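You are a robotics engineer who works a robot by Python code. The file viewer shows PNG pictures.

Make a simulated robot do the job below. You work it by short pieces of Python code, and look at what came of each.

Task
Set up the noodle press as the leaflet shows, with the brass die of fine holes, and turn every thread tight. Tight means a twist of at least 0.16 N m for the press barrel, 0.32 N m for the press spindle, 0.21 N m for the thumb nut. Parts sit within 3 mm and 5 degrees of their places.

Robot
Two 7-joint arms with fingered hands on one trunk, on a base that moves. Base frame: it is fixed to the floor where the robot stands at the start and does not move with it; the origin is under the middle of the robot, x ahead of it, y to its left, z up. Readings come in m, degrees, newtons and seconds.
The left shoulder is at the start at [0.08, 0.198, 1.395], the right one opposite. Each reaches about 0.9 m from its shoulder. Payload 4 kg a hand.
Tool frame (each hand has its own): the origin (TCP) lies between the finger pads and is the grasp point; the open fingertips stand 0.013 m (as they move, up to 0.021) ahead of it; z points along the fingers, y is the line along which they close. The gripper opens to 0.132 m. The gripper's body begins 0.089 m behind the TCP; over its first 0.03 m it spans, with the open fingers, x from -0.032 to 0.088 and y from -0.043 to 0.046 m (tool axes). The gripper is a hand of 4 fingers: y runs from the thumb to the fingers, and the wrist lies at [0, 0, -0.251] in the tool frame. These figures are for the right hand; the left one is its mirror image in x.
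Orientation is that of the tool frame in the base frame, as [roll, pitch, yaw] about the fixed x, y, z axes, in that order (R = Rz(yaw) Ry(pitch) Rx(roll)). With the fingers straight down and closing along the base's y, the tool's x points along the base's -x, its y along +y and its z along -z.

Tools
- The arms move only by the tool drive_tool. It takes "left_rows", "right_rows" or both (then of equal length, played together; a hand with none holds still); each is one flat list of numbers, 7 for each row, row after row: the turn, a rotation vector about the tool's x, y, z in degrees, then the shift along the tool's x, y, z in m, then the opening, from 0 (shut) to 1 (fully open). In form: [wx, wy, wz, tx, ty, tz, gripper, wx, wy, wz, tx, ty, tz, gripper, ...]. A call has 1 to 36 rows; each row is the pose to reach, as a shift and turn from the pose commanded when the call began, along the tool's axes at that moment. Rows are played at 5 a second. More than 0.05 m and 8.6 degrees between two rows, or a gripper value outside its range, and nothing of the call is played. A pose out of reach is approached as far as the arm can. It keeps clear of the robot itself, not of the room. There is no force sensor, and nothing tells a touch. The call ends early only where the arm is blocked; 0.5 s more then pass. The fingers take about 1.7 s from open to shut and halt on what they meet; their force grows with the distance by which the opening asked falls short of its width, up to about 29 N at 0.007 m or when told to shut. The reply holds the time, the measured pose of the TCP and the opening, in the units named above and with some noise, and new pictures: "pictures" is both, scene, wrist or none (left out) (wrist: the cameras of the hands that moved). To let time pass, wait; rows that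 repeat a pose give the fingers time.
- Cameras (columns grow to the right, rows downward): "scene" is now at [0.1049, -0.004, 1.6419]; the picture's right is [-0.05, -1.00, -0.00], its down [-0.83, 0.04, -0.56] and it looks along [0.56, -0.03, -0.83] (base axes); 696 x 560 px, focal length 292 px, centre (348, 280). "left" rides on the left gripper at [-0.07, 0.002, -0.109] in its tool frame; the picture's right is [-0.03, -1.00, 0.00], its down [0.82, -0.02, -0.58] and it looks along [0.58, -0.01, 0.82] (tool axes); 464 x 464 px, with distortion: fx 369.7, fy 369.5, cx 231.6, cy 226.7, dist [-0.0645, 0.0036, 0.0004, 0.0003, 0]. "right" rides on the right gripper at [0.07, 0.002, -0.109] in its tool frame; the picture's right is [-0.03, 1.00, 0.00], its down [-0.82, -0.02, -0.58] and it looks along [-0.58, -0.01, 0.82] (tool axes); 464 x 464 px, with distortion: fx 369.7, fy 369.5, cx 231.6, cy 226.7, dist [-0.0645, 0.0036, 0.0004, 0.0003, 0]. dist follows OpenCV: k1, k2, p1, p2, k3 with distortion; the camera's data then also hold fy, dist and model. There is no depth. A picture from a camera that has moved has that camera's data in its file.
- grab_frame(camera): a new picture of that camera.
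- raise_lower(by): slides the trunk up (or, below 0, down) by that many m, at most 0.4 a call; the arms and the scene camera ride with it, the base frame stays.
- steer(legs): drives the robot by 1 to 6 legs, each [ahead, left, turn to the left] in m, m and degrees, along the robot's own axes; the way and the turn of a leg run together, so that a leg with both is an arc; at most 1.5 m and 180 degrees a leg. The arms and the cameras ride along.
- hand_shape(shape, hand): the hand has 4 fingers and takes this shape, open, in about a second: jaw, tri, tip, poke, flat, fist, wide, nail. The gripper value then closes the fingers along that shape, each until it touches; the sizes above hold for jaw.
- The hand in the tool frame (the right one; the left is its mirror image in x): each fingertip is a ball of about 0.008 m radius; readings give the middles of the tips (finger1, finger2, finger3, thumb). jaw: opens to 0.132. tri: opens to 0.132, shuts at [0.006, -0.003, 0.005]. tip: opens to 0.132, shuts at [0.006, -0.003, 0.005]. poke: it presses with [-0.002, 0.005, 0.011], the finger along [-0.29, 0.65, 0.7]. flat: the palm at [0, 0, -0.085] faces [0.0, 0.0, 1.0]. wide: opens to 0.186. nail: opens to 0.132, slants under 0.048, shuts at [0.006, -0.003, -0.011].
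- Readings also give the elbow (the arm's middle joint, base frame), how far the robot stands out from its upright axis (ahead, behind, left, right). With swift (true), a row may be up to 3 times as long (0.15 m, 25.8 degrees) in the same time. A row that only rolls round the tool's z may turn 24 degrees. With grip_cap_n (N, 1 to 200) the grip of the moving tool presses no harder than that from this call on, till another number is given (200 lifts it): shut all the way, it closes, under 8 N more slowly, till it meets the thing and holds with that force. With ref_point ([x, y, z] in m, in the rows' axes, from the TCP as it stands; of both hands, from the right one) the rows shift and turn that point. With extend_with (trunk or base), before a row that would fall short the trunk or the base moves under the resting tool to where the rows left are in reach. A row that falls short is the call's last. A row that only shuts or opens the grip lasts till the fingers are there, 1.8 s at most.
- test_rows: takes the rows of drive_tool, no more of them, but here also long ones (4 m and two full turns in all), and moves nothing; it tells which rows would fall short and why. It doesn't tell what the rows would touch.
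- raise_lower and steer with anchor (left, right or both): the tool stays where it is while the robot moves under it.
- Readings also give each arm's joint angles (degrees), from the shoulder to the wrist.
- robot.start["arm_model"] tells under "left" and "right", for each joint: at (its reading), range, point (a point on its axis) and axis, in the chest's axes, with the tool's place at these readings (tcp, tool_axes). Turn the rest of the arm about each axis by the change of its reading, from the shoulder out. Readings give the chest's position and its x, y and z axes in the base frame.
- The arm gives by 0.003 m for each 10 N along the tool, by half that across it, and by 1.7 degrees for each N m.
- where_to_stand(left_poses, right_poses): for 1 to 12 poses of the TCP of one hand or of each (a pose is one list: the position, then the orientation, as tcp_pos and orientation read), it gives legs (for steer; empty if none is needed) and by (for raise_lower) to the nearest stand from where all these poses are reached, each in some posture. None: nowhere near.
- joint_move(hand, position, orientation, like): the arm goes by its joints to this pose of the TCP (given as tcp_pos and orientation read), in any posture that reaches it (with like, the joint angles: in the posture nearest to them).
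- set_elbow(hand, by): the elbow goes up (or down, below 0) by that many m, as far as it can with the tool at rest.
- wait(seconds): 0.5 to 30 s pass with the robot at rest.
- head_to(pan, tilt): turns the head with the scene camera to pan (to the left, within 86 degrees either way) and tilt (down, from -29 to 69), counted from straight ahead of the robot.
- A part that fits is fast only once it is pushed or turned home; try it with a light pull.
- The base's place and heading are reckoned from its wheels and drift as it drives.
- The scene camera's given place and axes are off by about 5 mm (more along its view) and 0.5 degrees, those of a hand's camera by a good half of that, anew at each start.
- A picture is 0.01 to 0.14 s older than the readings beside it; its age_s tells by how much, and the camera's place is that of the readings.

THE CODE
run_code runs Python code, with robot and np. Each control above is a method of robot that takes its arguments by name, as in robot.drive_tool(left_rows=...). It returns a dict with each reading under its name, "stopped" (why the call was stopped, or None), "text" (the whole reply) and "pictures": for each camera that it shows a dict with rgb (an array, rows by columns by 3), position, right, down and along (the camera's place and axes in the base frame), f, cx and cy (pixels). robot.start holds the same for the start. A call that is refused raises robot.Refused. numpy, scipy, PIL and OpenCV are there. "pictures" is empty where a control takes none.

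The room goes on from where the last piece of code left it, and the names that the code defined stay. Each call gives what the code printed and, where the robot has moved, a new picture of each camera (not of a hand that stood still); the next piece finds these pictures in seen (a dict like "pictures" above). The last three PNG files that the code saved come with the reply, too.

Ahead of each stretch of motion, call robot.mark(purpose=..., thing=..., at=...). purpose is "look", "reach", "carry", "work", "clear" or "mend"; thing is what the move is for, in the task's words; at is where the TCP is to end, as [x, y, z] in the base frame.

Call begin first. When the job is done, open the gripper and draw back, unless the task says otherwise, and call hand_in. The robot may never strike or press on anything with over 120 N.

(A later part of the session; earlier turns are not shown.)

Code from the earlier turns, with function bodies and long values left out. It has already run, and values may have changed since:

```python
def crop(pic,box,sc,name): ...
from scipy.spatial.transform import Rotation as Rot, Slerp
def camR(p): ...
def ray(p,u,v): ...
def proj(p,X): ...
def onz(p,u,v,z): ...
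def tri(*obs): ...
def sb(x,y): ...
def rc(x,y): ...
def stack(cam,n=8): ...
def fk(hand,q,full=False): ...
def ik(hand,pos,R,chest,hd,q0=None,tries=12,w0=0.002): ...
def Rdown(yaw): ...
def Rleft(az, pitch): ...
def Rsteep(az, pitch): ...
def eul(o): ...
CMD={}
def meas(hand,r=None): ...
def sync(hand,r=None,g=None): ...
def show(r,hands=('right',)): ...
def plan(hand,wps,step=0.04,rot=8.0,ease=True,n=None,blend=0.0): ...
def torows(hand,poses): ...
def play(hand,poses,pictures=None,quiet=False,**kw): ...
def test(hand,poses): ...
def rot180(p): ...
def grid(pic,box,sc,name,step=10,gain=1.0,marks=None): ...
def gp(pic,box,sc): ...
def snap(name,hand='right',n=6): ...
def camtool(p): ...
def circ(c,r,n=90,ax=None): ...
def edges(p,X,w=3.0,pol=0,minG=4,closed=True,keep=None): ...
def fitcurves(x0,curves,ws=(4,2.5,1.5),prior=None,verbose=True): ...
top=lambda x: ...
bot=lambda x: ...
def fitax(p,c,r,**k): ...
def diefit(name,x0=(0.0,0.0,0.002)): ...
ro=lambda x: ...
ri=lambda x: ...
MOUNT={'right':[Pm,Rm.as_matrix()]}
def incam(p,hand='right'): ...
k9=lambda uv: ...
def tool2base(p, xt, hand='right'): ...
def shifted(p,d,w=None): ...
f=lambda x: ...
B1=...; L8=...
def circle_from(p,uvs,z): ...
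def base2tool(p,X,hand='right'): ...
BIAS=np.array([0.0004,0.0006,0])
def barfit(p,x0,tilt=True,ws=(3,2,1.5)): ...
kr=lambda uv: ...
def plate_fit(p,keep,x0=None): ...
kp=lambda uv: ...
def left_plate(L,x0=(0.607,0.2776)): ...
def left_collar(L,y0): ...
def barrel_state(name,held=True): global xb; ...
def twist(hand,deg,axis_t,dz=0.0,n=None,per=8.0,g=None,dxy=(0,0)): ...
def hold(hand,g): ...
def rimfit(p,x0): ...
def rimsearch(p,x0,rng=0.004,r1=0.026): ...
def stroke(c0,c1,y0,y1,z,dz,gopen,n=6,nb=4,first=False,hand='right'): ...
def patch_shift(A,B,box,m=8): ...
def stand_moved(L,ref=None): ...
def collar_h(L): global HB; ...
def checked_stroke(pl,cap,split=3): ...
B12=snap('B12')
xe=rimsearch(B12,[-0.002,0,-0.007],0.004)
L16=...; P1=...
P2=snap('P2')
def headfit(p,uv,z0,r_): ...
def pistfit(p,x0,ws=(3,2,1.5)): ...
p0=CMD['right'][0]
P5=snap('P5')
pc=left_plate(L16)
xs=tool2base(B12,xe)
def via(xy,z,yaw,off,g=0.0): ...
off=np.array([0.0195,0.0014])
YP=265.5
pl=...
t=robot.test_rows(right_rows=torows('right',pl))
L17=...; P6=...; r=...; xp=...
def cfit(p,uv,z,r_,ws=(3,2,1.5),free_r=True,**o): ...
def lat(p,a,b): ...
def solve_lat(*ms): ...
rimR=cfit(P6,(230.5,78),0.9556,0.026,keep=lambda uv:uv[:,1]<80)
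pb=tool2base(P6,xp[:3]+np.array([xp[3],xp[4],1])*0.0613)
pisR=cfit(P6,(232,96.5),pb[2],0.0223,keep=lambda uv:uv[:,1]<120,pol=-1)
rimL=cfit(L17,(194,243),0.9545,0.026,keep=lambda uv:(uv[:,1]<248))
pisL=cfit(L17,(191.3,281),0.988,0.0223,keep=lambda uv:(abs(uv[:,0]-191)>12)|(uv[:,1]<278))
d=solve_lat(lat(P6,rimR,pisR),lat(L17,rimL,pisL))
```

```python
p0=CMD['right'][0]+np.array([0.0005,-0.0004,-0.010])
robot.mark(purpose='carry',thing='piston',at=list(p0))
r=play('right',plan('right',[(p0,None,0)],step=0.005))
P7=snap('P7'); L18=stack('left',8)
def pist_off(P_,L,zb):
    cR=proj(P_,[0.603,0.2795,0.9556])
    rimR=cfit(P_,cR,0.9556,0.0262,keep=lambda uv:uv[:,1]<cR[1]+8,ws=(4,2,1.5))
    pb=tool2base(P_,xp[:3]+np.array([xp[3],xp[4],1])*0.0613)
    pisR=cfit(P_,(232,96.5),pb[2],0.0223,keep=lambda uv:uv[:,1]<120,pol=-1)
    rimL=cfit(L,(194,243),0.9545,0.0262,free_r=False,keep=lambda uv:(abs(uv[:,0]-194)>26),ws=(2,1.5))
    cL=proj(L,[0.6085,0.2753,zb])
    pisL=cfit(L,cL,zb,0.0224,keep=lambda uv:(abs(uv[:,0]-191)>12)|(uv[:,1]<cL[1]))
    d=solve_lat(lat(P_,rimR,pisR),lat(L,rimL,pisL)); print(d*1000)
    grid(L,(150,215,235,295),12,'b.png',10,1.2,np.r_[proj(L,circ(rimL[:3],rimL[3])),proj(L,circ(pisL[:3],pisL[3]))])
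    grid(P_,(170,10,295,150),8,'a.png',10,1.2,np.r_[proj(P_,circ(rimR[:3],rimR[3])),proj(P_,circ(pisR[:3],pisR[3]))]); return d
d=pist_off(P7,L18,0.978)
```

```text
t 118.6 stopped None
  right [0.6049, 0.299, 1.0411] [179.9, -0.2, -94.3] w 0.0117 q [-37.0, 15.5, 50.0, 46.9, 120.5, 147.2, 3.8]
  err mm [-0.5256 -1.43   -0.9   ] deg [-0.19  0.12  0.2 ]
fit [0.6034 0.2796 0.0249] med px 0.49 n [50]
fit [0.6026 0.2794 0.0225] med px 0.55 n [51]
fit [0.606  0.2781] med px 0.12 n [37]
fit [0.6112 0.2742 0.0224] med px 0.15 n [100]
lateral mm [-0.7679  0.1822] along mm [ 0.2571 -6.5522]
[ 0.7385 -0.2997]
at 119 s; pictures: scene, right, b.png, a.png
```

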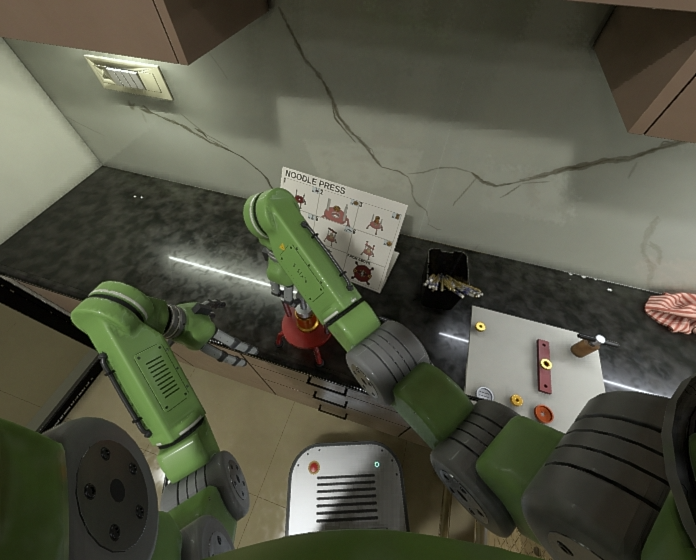

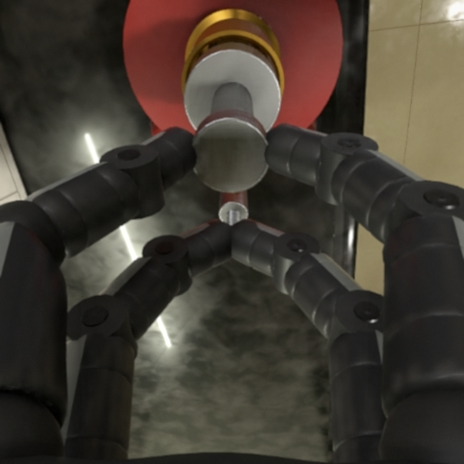

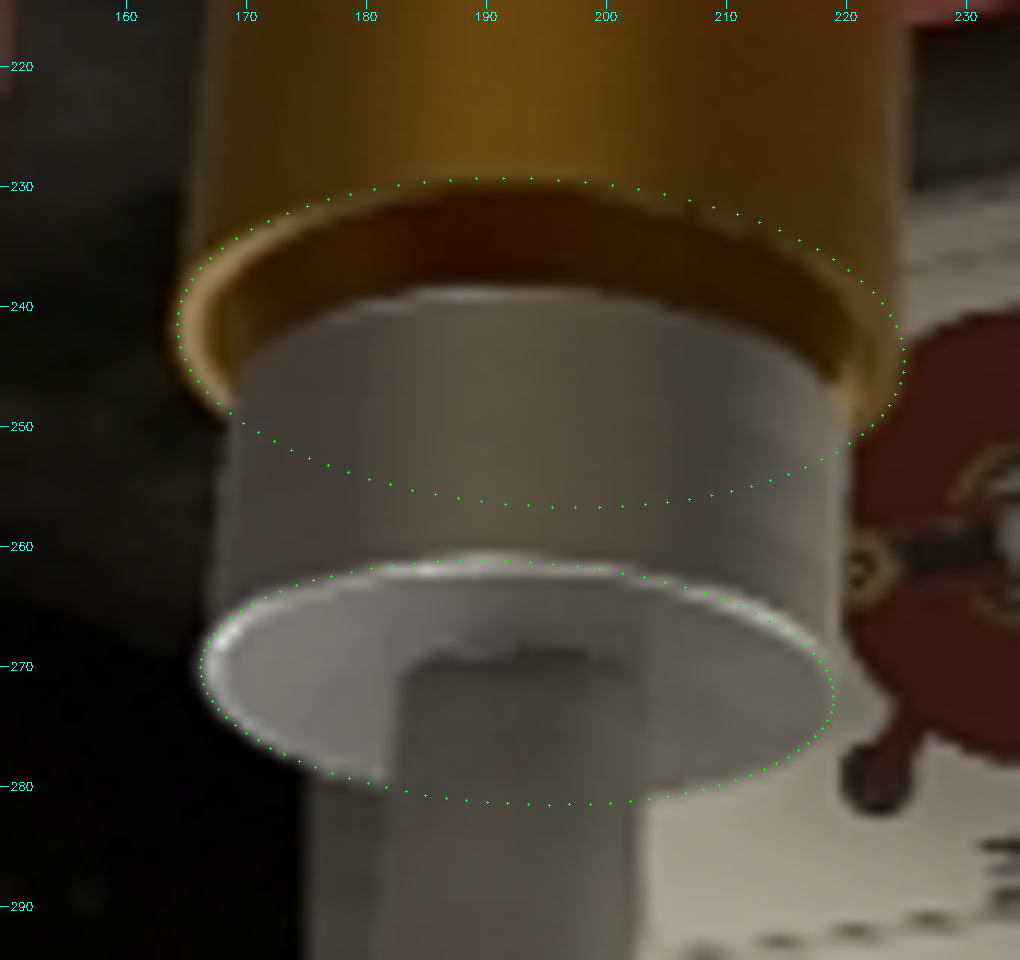

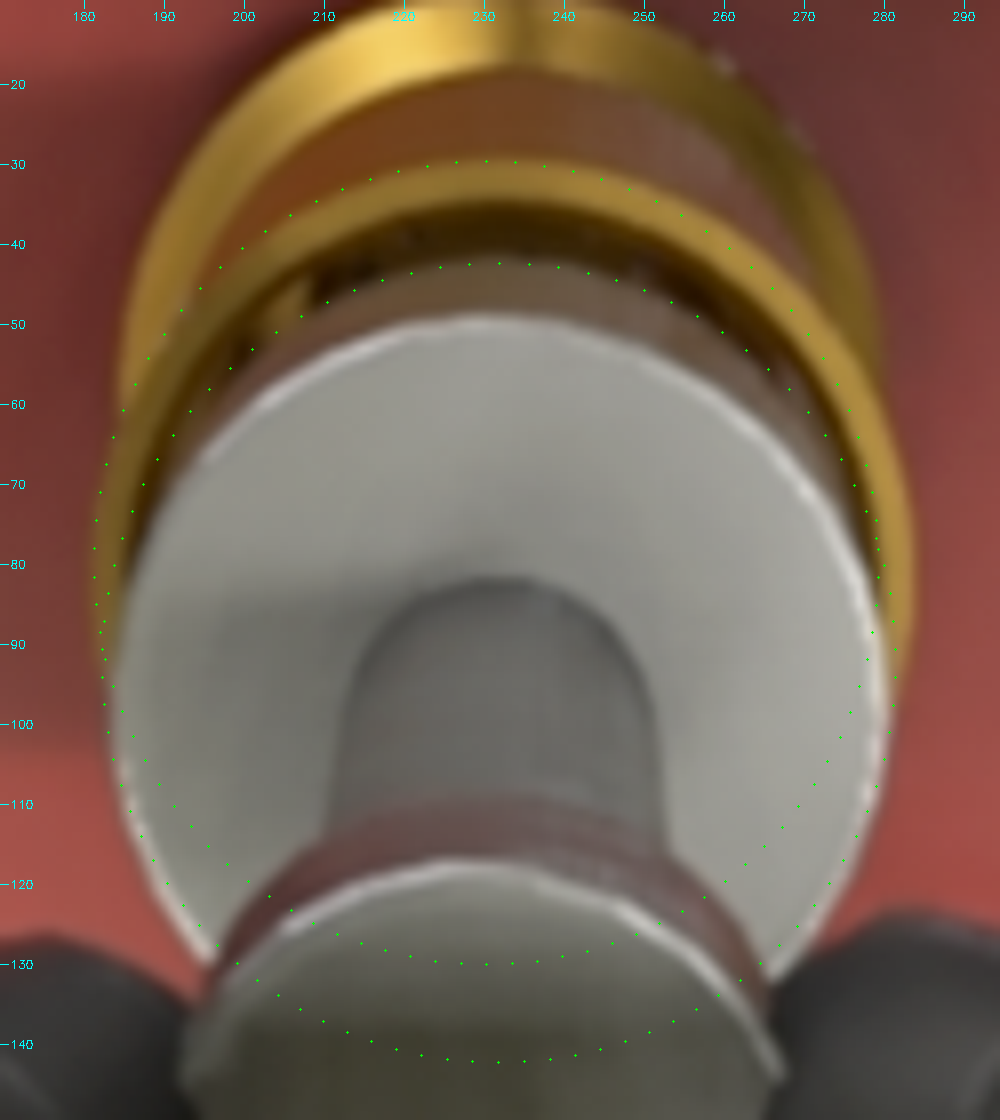

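```python
p0=CMD['right'][0]+np.array([0,0,-0.016])
robot.mark(purpose='carry',thing='piston',at=list(p0))
r=play('right',plan('right',[(p0,None,0)],step=0.004))
P8=snap('P8'); L19=stack('left',6); stand_moved(L19,L16)
grid(L19,(130,190,280,380),5,'b.png',10,1.3); xp=pistfit(P8,xp)
```

```text
t 120.0 stopped None
  right [0.6046, 0.3005, 1.0252] [179.9, -0.2, -94.3] w 0.0117 q [-37.0, 15.5, 46.7, 48.8, 123.0, 144.1, 6.3]
  err mm [-0.8256  0.07   -0.8   ] deg [-0.19  0.12  0.2 ]
   feet shift px [-0.6  -0.21] [-0.19  0.25] match 0.97
fit [0.019  0.0005 0.0004 0.0071 0.0127] med px 0.27 n [53, 72]
at 120 s; pictures: scene, right, b.png, a.png
```

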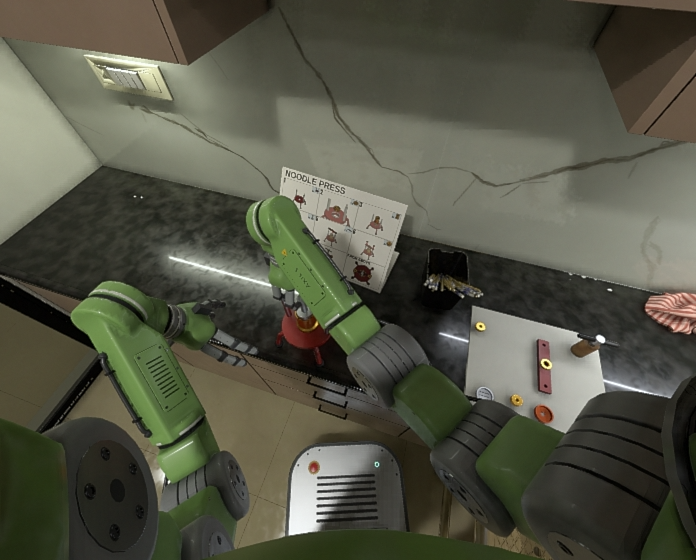

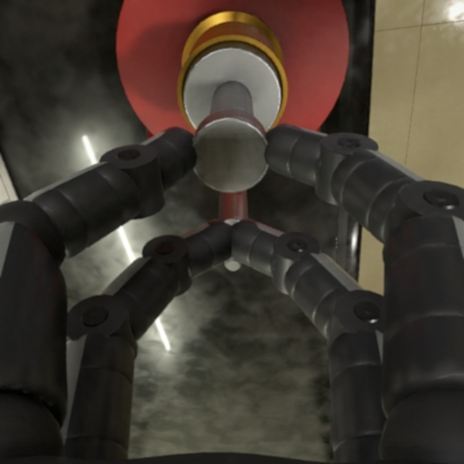

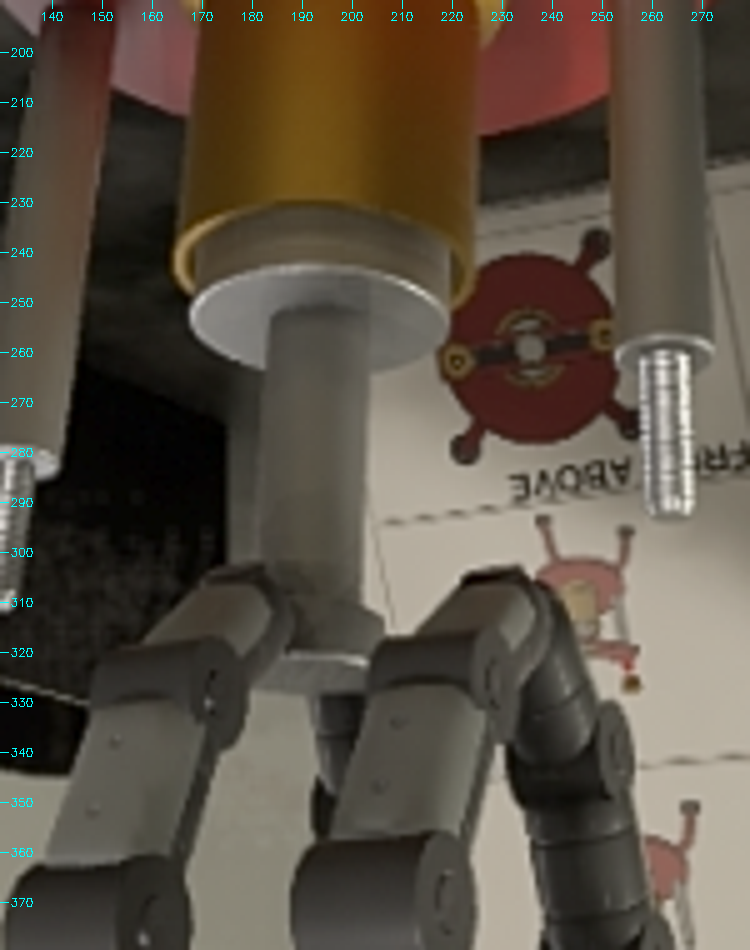

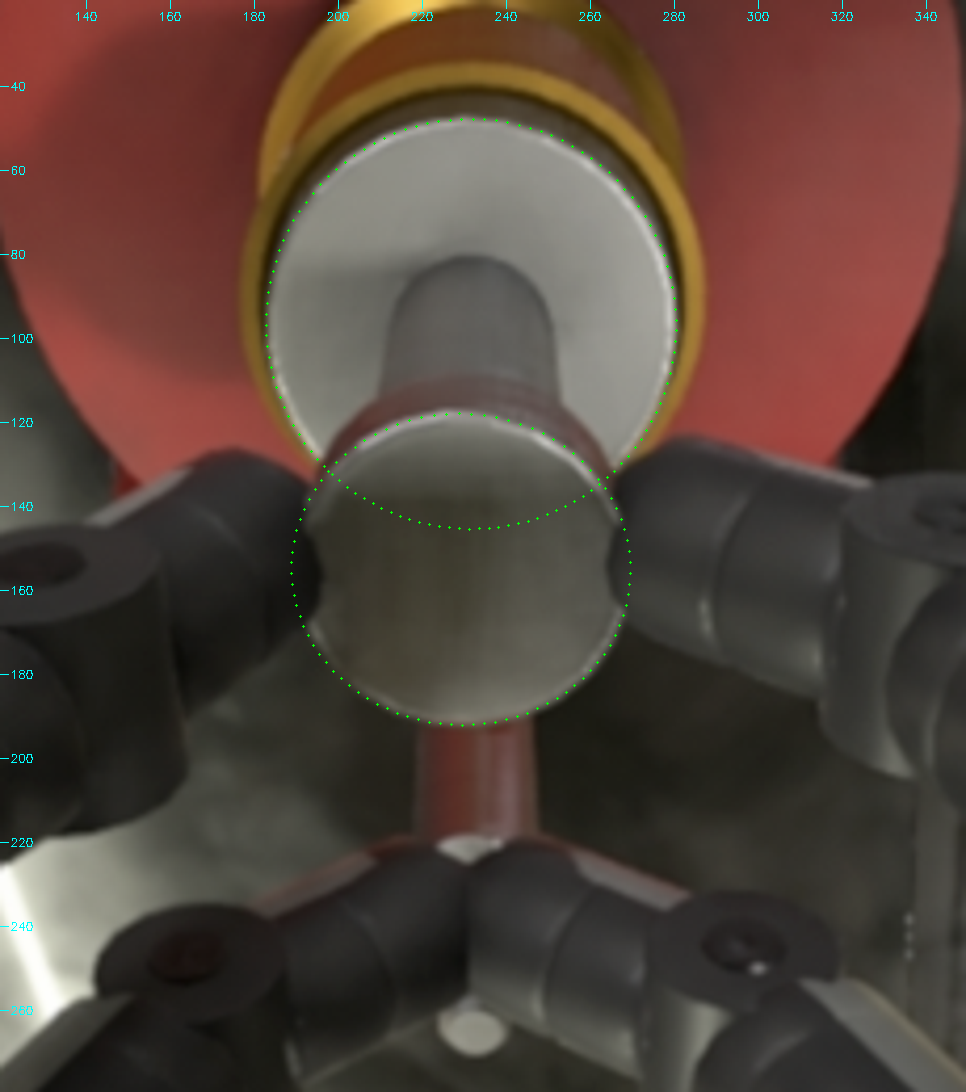

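```python
p0=CMD['right'][0].copy(); p0[2]=0.982; p1=p0.copy(); p1[2]=0.9755
robot.mark(purpose='carry',thing='piston',at=list(p1))
r=play('right',plan('right',[(p0,None,0)],step=0.009,ease=False)+[(p0-[0,0,0.0035],CMD['right'][1],0),(p1,CMD['right'][1],0)])
P9=snap('P9'); L20=stack('left',6); stand_moved(L20,L16); print(r['right_fingertips'])
grid(L20,(130,190,280,380),5,'b.png',10,1.3); xp2=pistfit(P9,xp)
```

```text
t 121.9 stopped None
  right [0.6049, 0.2988, 0.9767] [-180.0, -0.2, -94.3] w 0.0117 q [-36.9, 16.5, 37.7, 51.8, 130.0, 134.5, 13.2]
  err mm [-0.5256 -1.63    1.2   ] deg [-0.2   0.02  0.2 ]
   feet shift px [-0.59  0.53] [-0.22  0.06] match 0.97
[[0.0182, 0.0171, 0.005], [-0.0184, 0.0045, 0.0042], [-0.0175, -0.0045, 0.0047], [0.0181, -0.0171, 0.0052]]
fit [ 0.019   0.0005 -0.0008 -0.002   0.0069] med px 0.4 n [51, 17]
at 122 s; pictures: scene, right, b.png, a.png
```

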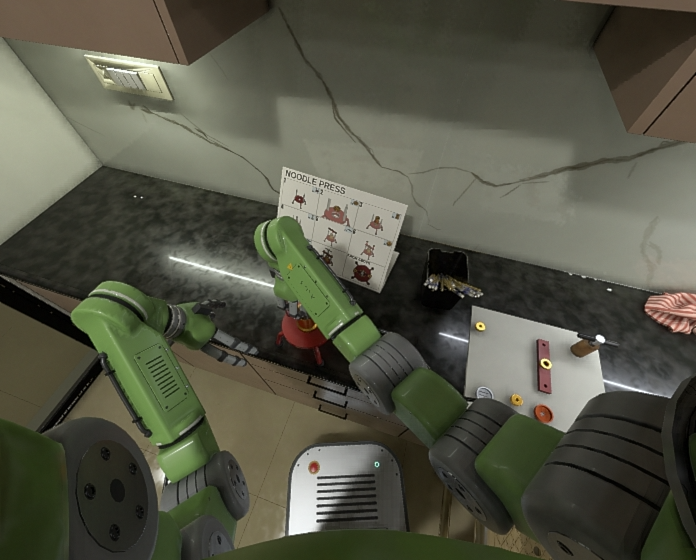

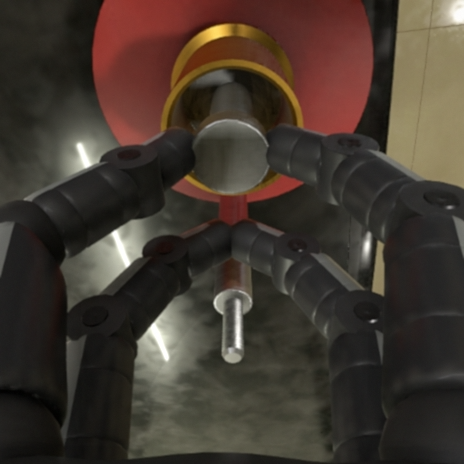

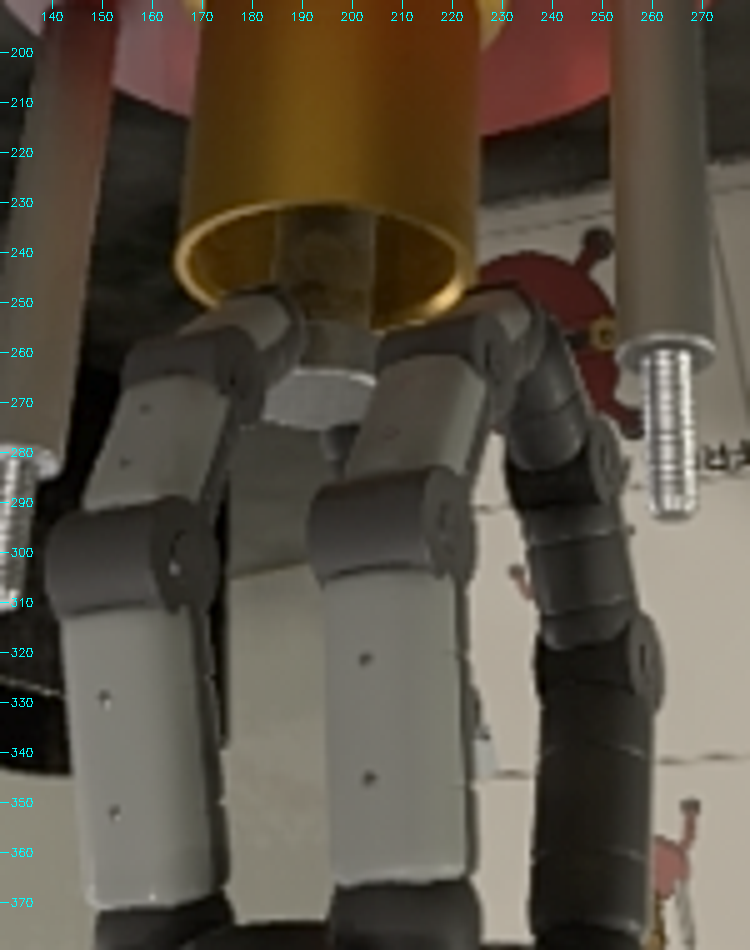

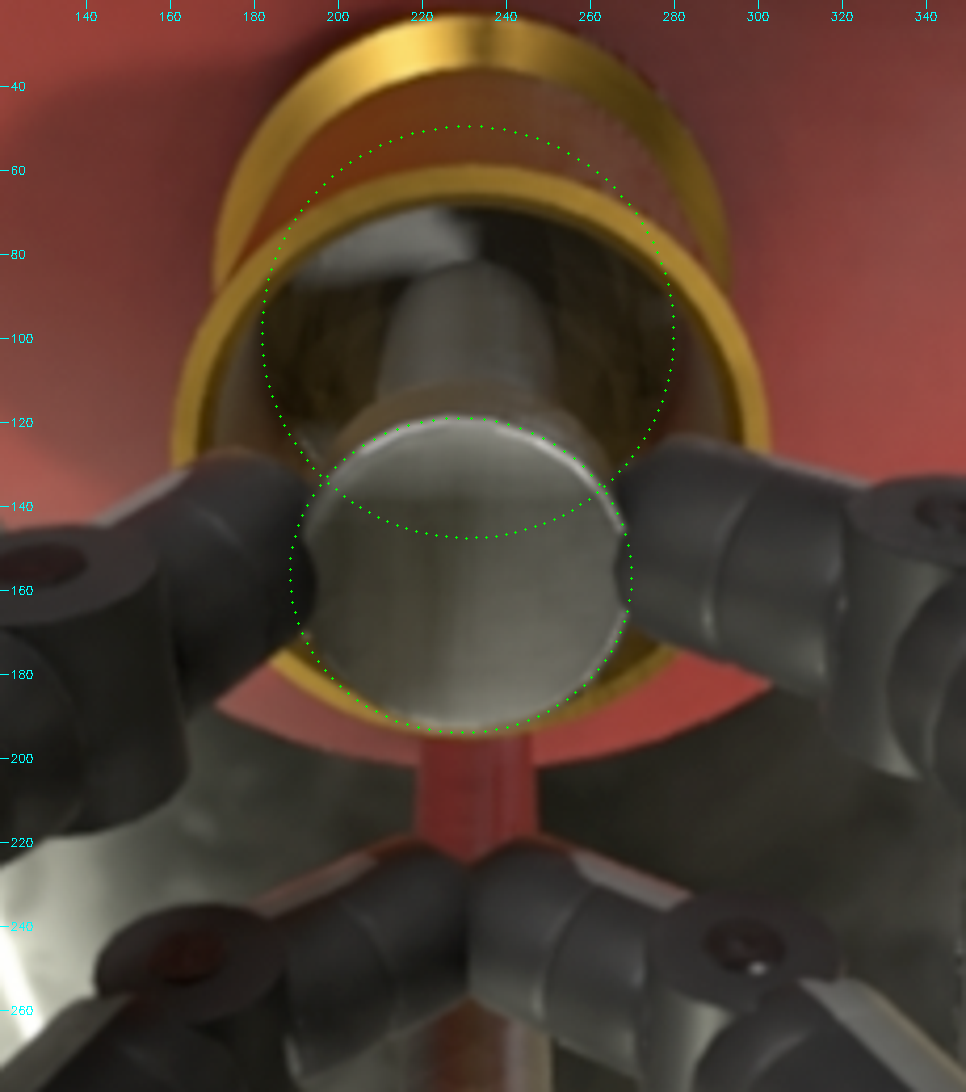

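```python
p0=CMD['right'][0]
robot.mark(purpose='clear',thing='piston',at=[p0[0],p0[1],1.04])
r=play('right',hold('right',0.30)+plan('right',[([p0[0],p0[1],1.04],None,0.30)],step=0.025))
P10=snap('P10'); L21=stack('left',8)
grid(P10,(120,0,350,260),4.5,'a.png',20,1.3); grid(L21,(110,200,290,330),6.5,'b.png',10,1.3)
g=gp(P1,(0,0),2.5); g2=gp(P2,(0,0),2.5); gb=gp(B1,(0,0),2.5)
print(tri(g(796,814),g2(791,871),gb(738,729)))
for z in (0.8285,): print(onz(*g(907,540),z),onz(*g(796,814),z),[onz(*g(*a),z) for a in [(873,487),(972,499),(749,837),(823,843)]])
```

```text
t 124.6 stopped None
  right [0.6044, 0.2974, 1.0393] [179.9, -0.2, -94.5] w 0.0368 q [-37.0, 15.5, 49.0, 47.8, 120.3, 147.4, 3.7]
  err mm [-1.0256 -3.03   -0.7   ] deg [-0.19  0.12 -0.  ]
(array([ 0.7911, -0.386 ,  0.8281]), [0.001, 0.0008, 0.0008])
[ 0.6672 -0.3877  0.8285] [ 0.7898 -0.3856  0.8285] [array([ 0.6514, -0.4037,  0.8285]), array([ 0.6508, -0.3739,  0.8285]), array([ 0.8051, -0.3995,  0.8285]), array([ 0.8047, -0.3704,  0.8285])]
at 125 s; pictures: scene, right, a.png, b.png
```

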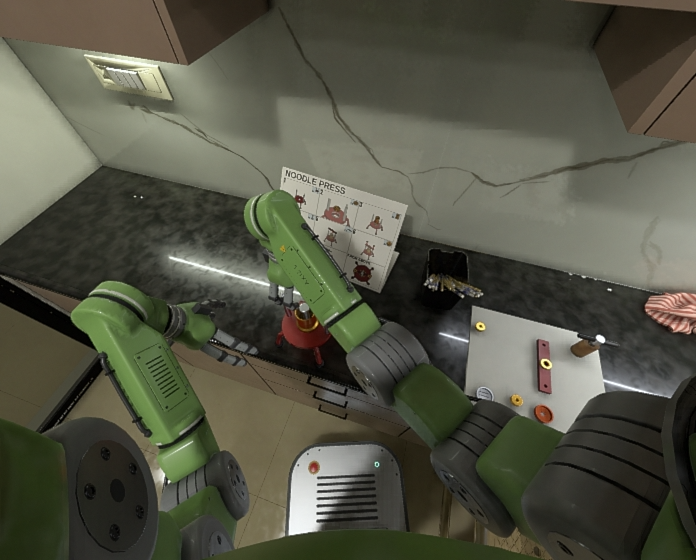

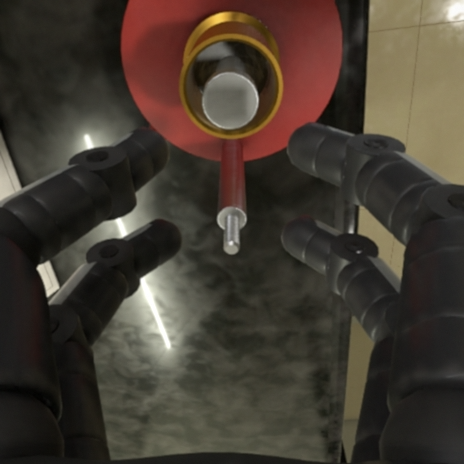

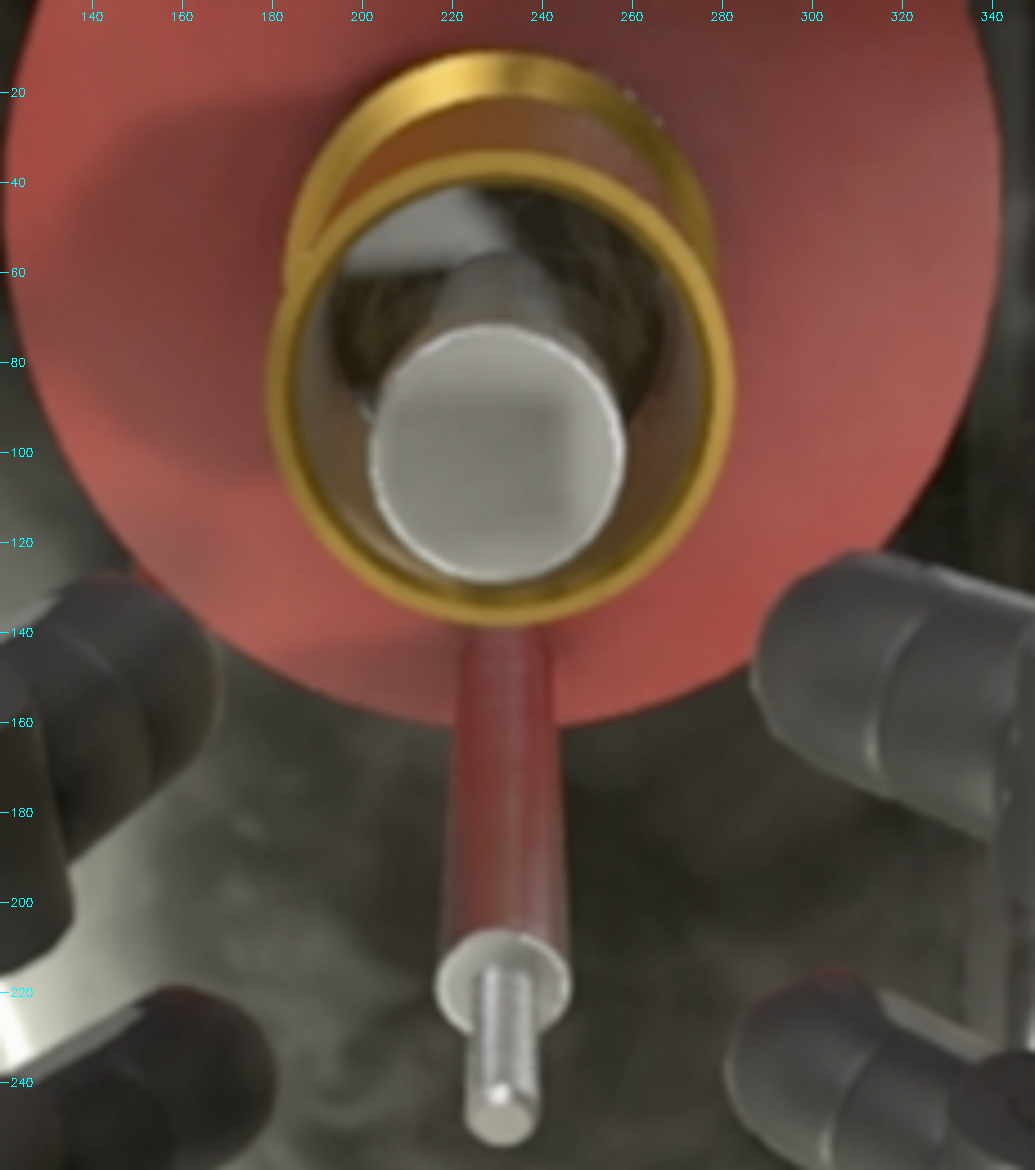

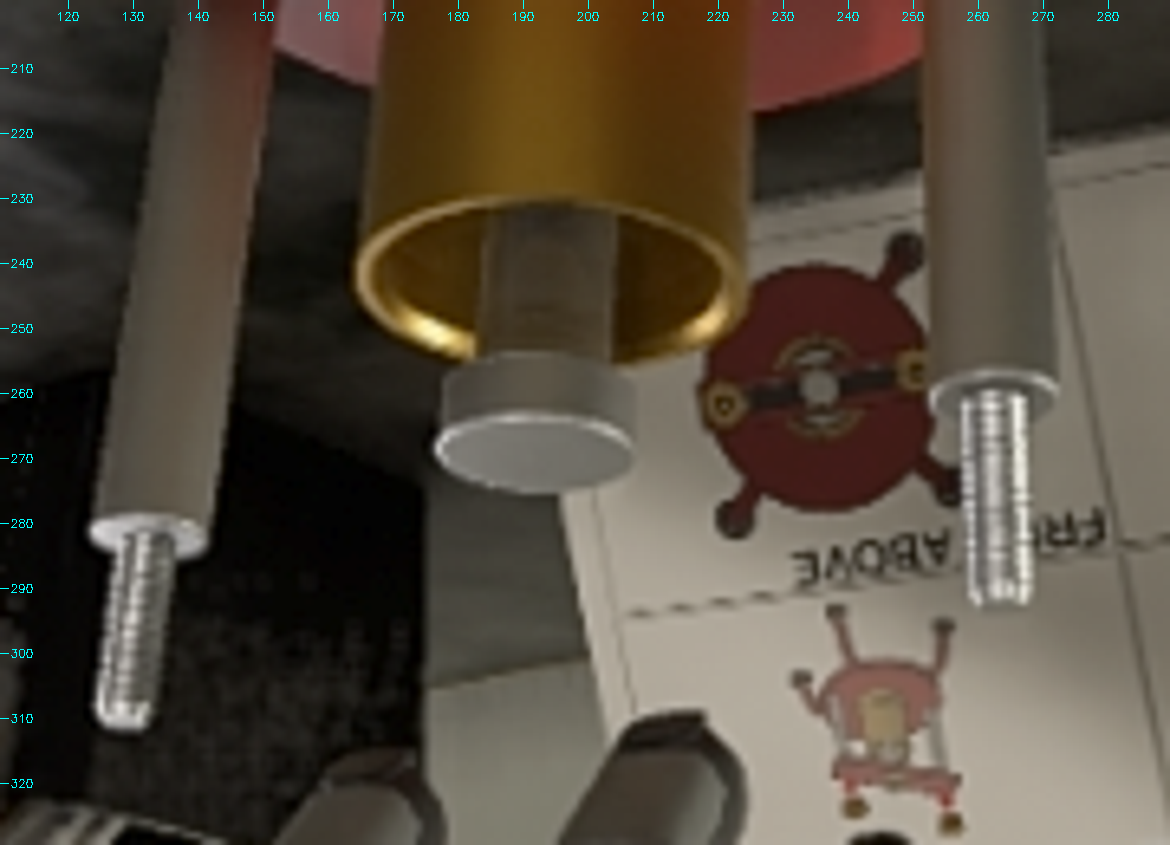

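```python
pl=plan('right',[((0.62,0.15,1.045),Rdown(248),0.32),((0.66,-0.07,1.0),Rdown(220),0.34),((0.70,-0.28,0.925),Rdown(193),0.38),((0.728,-0.3855,0.865),Rdown(181),0.38)],step=0.04)
t=robot.test_rows(right_rows=torows('right',pl)); print(len(pl),t['text'])
if 'every row is in reach' in t['text']:
    robot.mark(purpose='reach',thing='cross bar',at=[0.728,-0.3855,0.865])
    r=play('right',pl); print(r['right_fingertips'])
    X1=snap('X1'); grid(X1,(0,0,464,464),2.5,'a.png',20,1.1)
```

```text
20 every row is in reach
right fingertips at the last pose, as now bent (base frame): [[0.711, -0.359, 0.859], [0.747, -0.359, 0.859], [0.748, -0.413, 0.859], [0.712, -0.415, 0.859]]
t 129.3 stopped None
  right [0.727, -0.3877, 0.8683] [-179.9, -0.3, -178.9] w 0.0504 q [54.7, 6.4, 32.4, 54.5, 142.0, 114.5, 18.2]
  err mm [-1.  -2.2  3.3] deg [-0.11  0.3   0.1 ]
[[0.018, 0.0334, 0.005], [-0.0181, 0.0327, 0.0055], [-0.018, -0.0329, 0.006], [0.0185, -0.0329, 0.0045]]
at 129 s; pictures: scene, right, a.png
```

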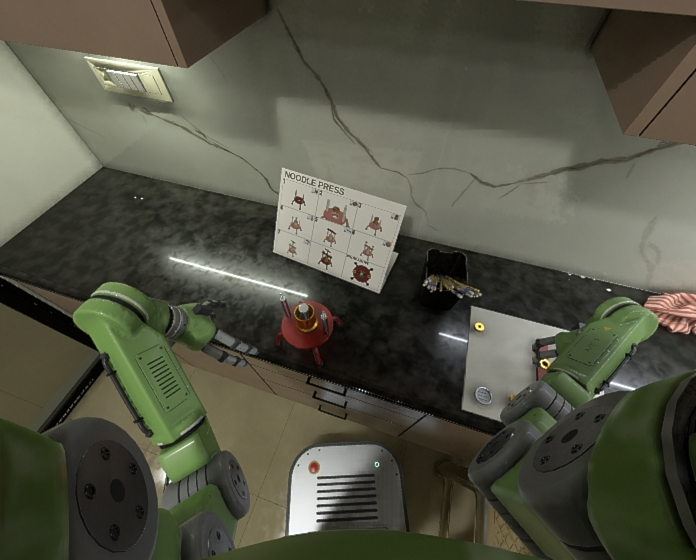

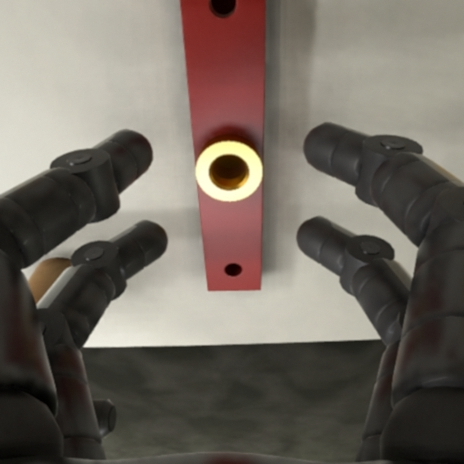

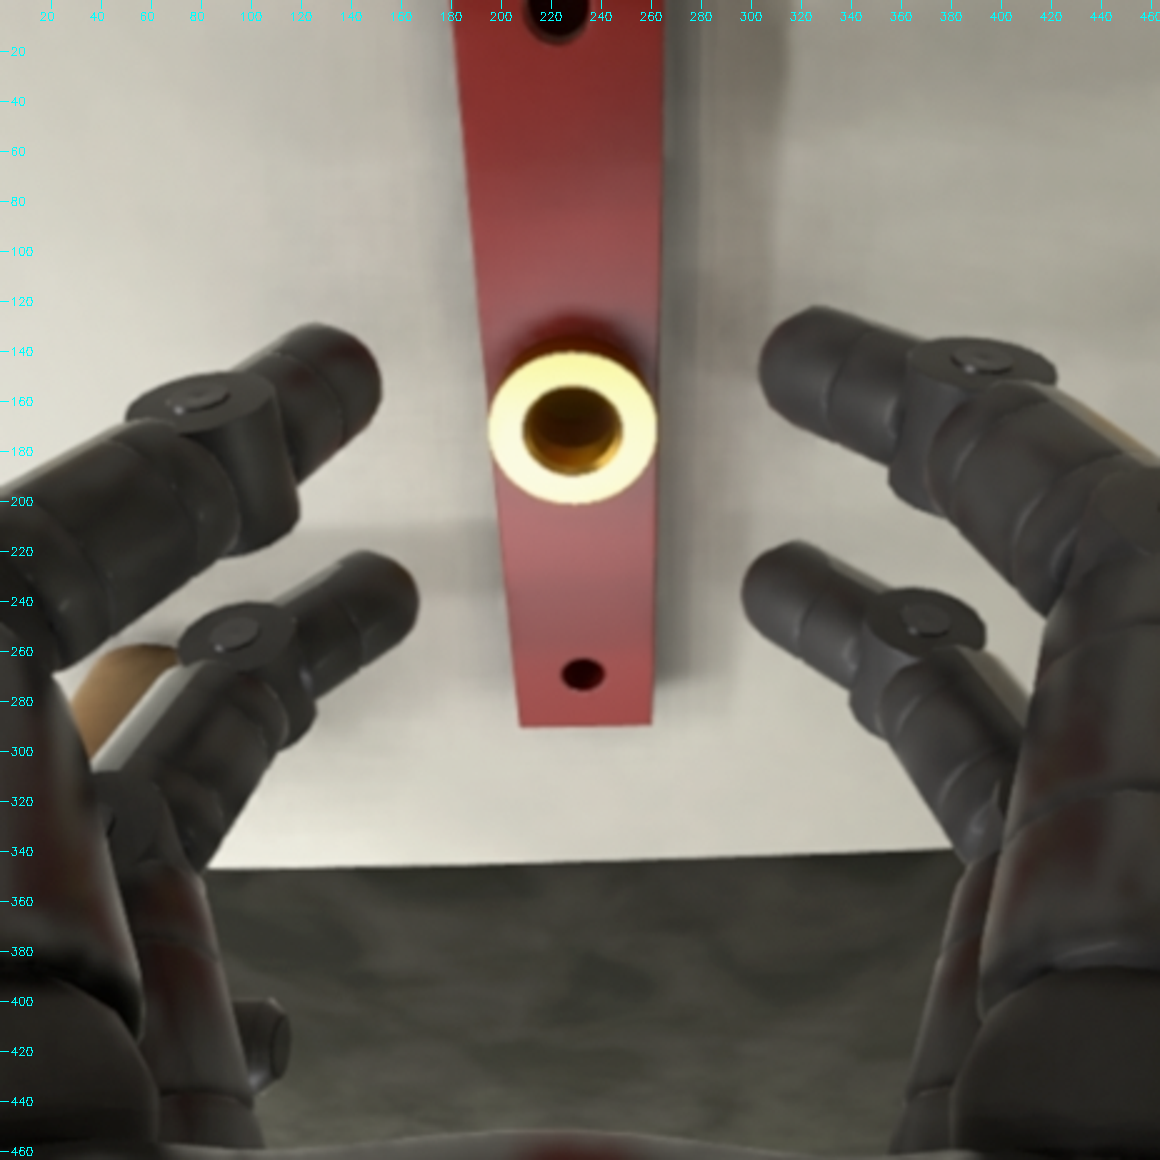

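```python
g=gp(X1,(0,0),2.5); g0=gp(P1,(0,0),2.5)
print('far hole',tri(g(583,674),g0(796,814),gb(738,729)),'bush',tri(g(573,428),g0(851,710)))
ZB=0.829
hf=cfit(X1,g(583,674)[1:],ZB,0.0046); hn=cfit(X1,(222.5,4),ZB,0.0046,keep=lambda uv:uv[:,1]>4); bu=cfit(X1,g(573,428)[1:],0.838,0.0135,pol=-1)
e=[onz(*g(*a),ZB) for a in [(452,5),(520,727),(665,5),(652,724)]]; print(e)
cb=(hf[:2]+hn[:2])/2; ang=np.degrees(np.arctan2(*((e[1]+e[3])-(e[0]+e[2]))[1::-1])); print(cb,ang,np.linalg.norm(hf[:2]-hn[:2]))
ct=base2tool(X1,[*cb,ZB]); Rt=camR(X1)@MOUNT['right'][1].T; yaw_now=np.degrees(np.arctan2(Rt[1,0],Rt[0,0]))%360; print(ct,yaw_now)
Rx=Rot.from_euler('z',(ang+180-yaw_now),degrees=True).as_matrix()@Rot.from_rotvec([0.1,-0.2,0],degrees=True).as_matrix()@CMD['right'][1]
d=Rx@((ct-BIAS-[-0.004,0,0])*[1,1,0]); tp=CMD['right'][0]+d; tp[2]=0.8295; print(tp)
robot.mark(purpose='reach',thing='cross bar',at=list(tp))
r=play('right',plan('right',[(tp+[0,0,0.012],Rx,0.34),(tp,Rx,0.32)],step=0.012)); print(r['right_fingertips'])
X2=snap('X2'); grid(X2,(60,0,400,360),3.2,'a.png',20,1.1)
q=incam(X2); gb2=None
```

```text
far hole (array([ 0.7914, -0.3856,  0.8269]), [0.0004, 0.0008, 0.0007]) bush (array([ 0.7275, -0.3873,  0.8377]), [0.0, 0.0])
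fit [ 0.7894 -0.3858  0.0045] med px 0.1 n [120]
fit [ 0.667  -0.3893  0.0047] med px 0.1 n [54]
fit [ 0.7281 -0.3874  0.0139] med px 0.1 n [120]
[array([ 0.6664, -0.4037,  0.829 ]), array([ 0.8047, -0.3998,  0.829 ]), array([ 0.6666, -0.3741,  0.829 ]), array([ 0.8039, -0.3706,  0.829 ])]
[ 0.7282 -0.3875] 1.5252622095816128 0.1224777628607657
[-0.0011 -0.0006  0.0382] 181.1754904225982
[ 0.7255 -0.3867  0.8295]
t 131.3 stopped None
  right [0.7258, -0.3882, 0.831] [180.0, 0.1, -178.6] w 0.0439 q [55.1, 9.3, 26.4, 51.8, 146.8, 105.7, 22.0]
  err mm [ 0.2519 -1.4729  1.5   ] deg [-0.1   0.1   0.05]
[[0.0183, 0.0288, 0.0051], [-0.0175, 0.0289, 0.0051], [-0.0185, -0.029, 0.0049], [0.0183, -0.0293, 0.0052]]
at 131 s; pictures: scene, right, a.png
```

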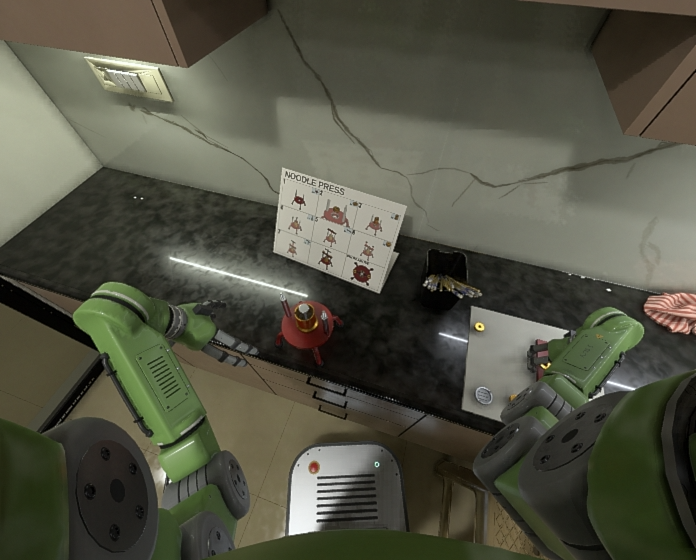

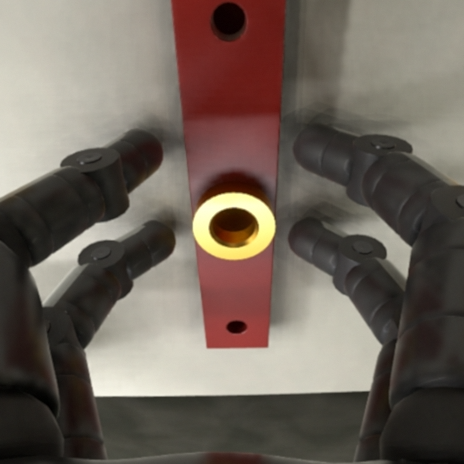

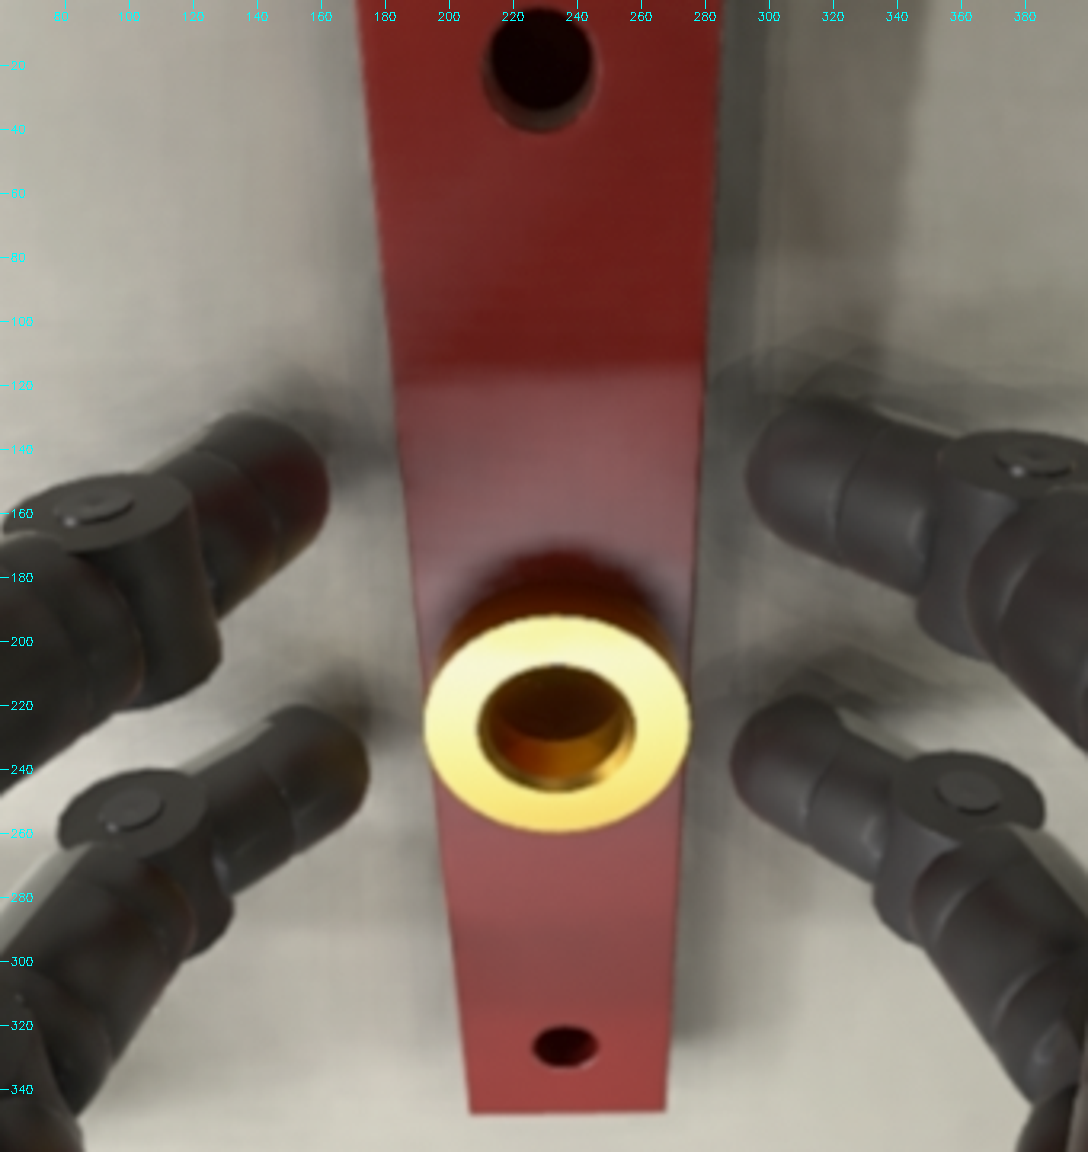

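```python
def barpose(p,uvn=(228.5,21),uvf=(236.3,326.5),uvb=(234,226)):
    q=incam(p)
    f=lambda x,i,r_,dz:circ(np.array([x[0],x[1],x[2]])+i*0.06125*np.array([np.cos(x[3]),np.sin(x[3]),x[4]])+[0,0,dz],r_,60)
    a=onz(q,*uvn,0.002); b=onz(q,*uvf,0.002); c=(a+b)/2
    cur=[(q,lambda x:f(x,1,0.0046,0),dict()),(q,lambda x:f(x,-1,0.0046,0),dict()),(q,lambda x:f(x,0,0.0139,-0.009),dict())]
    x=fitcurves([c[0],c[1],0.002,np.arctan2(a[1]-b[1],a[0]-b[0]),0],cur,ws=(4,2.5,1.5))
    grid(p,(140,0,330,360),3.3,'a.png',20,1.2,np.vstack([proj(q,c[1](x)) for c in cur])); return x
x=barpose(X2)
tp=CMD['right'][0]+Rx@np.array([0,x[1]-BIAS[1],0.0005])
robot.mark(purpose='reach',thing='cross bar',at=list(tp))
r=play('right',[(tp,Rx,0.29)]+[(tp,Rx,0.0)]*5,grip_cap_n=18); print(r['right_fingertips'])
robot.mark(purpose='carry',thing='cross bar',at=list(tp+[0,0,0.04]))
r=play('right',plan('right',[(tp+[0,0,0.04],None,0)],step=0.012)); print(r['right_fingertips'])
X3=snap('X3'); xbar=barpose(X3,(226.5,21),(234.5,326.5))
```

```text
fit [-0.0035  0.0014  0.0019  0.0005  0.0048] med px 0.2 n [55, 60, 60]
t 133.2 stopped None
  right [0.7257, -0.3869, 0.8292] [-179.9, 0.1, -178.6] w 0.0295 q [54.9, 9.0, 26.4, 52.0, 146.8, 105.6, 22.2]
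  err mm [ 0.1684 -0.9488  0.1987] deg [-0.2   0.1   0.05]
[[0.0177, 0.0194, 0.0039], [-0.0179, 0.0198, 0.0036], [-0.0181, -0.0214, 0.0032], [0.0184, -0.0212, 0.0042]]
t 134.5 stopped None
  right [0.7268, -0.3887, 0.8686] [-179.9, 0.1, -178.6] w 0.0295 q [55.1, 5.8, 32.6, 55.5, 142.1, 114.8, 17.4]
  err mm [ 1.2684 -2.7488 -0.4013] deg [-0.2   0.1   0.05]
[[0.0177, 0.0194, 0.0039], [-0.0179, 0.0198, 0.0036], [-0.0181, -0.0214, 0.0032], [0.0184, -0.0212, 0.0042]]
fit [-0.0037 -0.0006  0.0008 -0.0116  0.0017] med px 0.19 n [50, 60, 60]
at 135 s; pictures: scene, right, a.png
```

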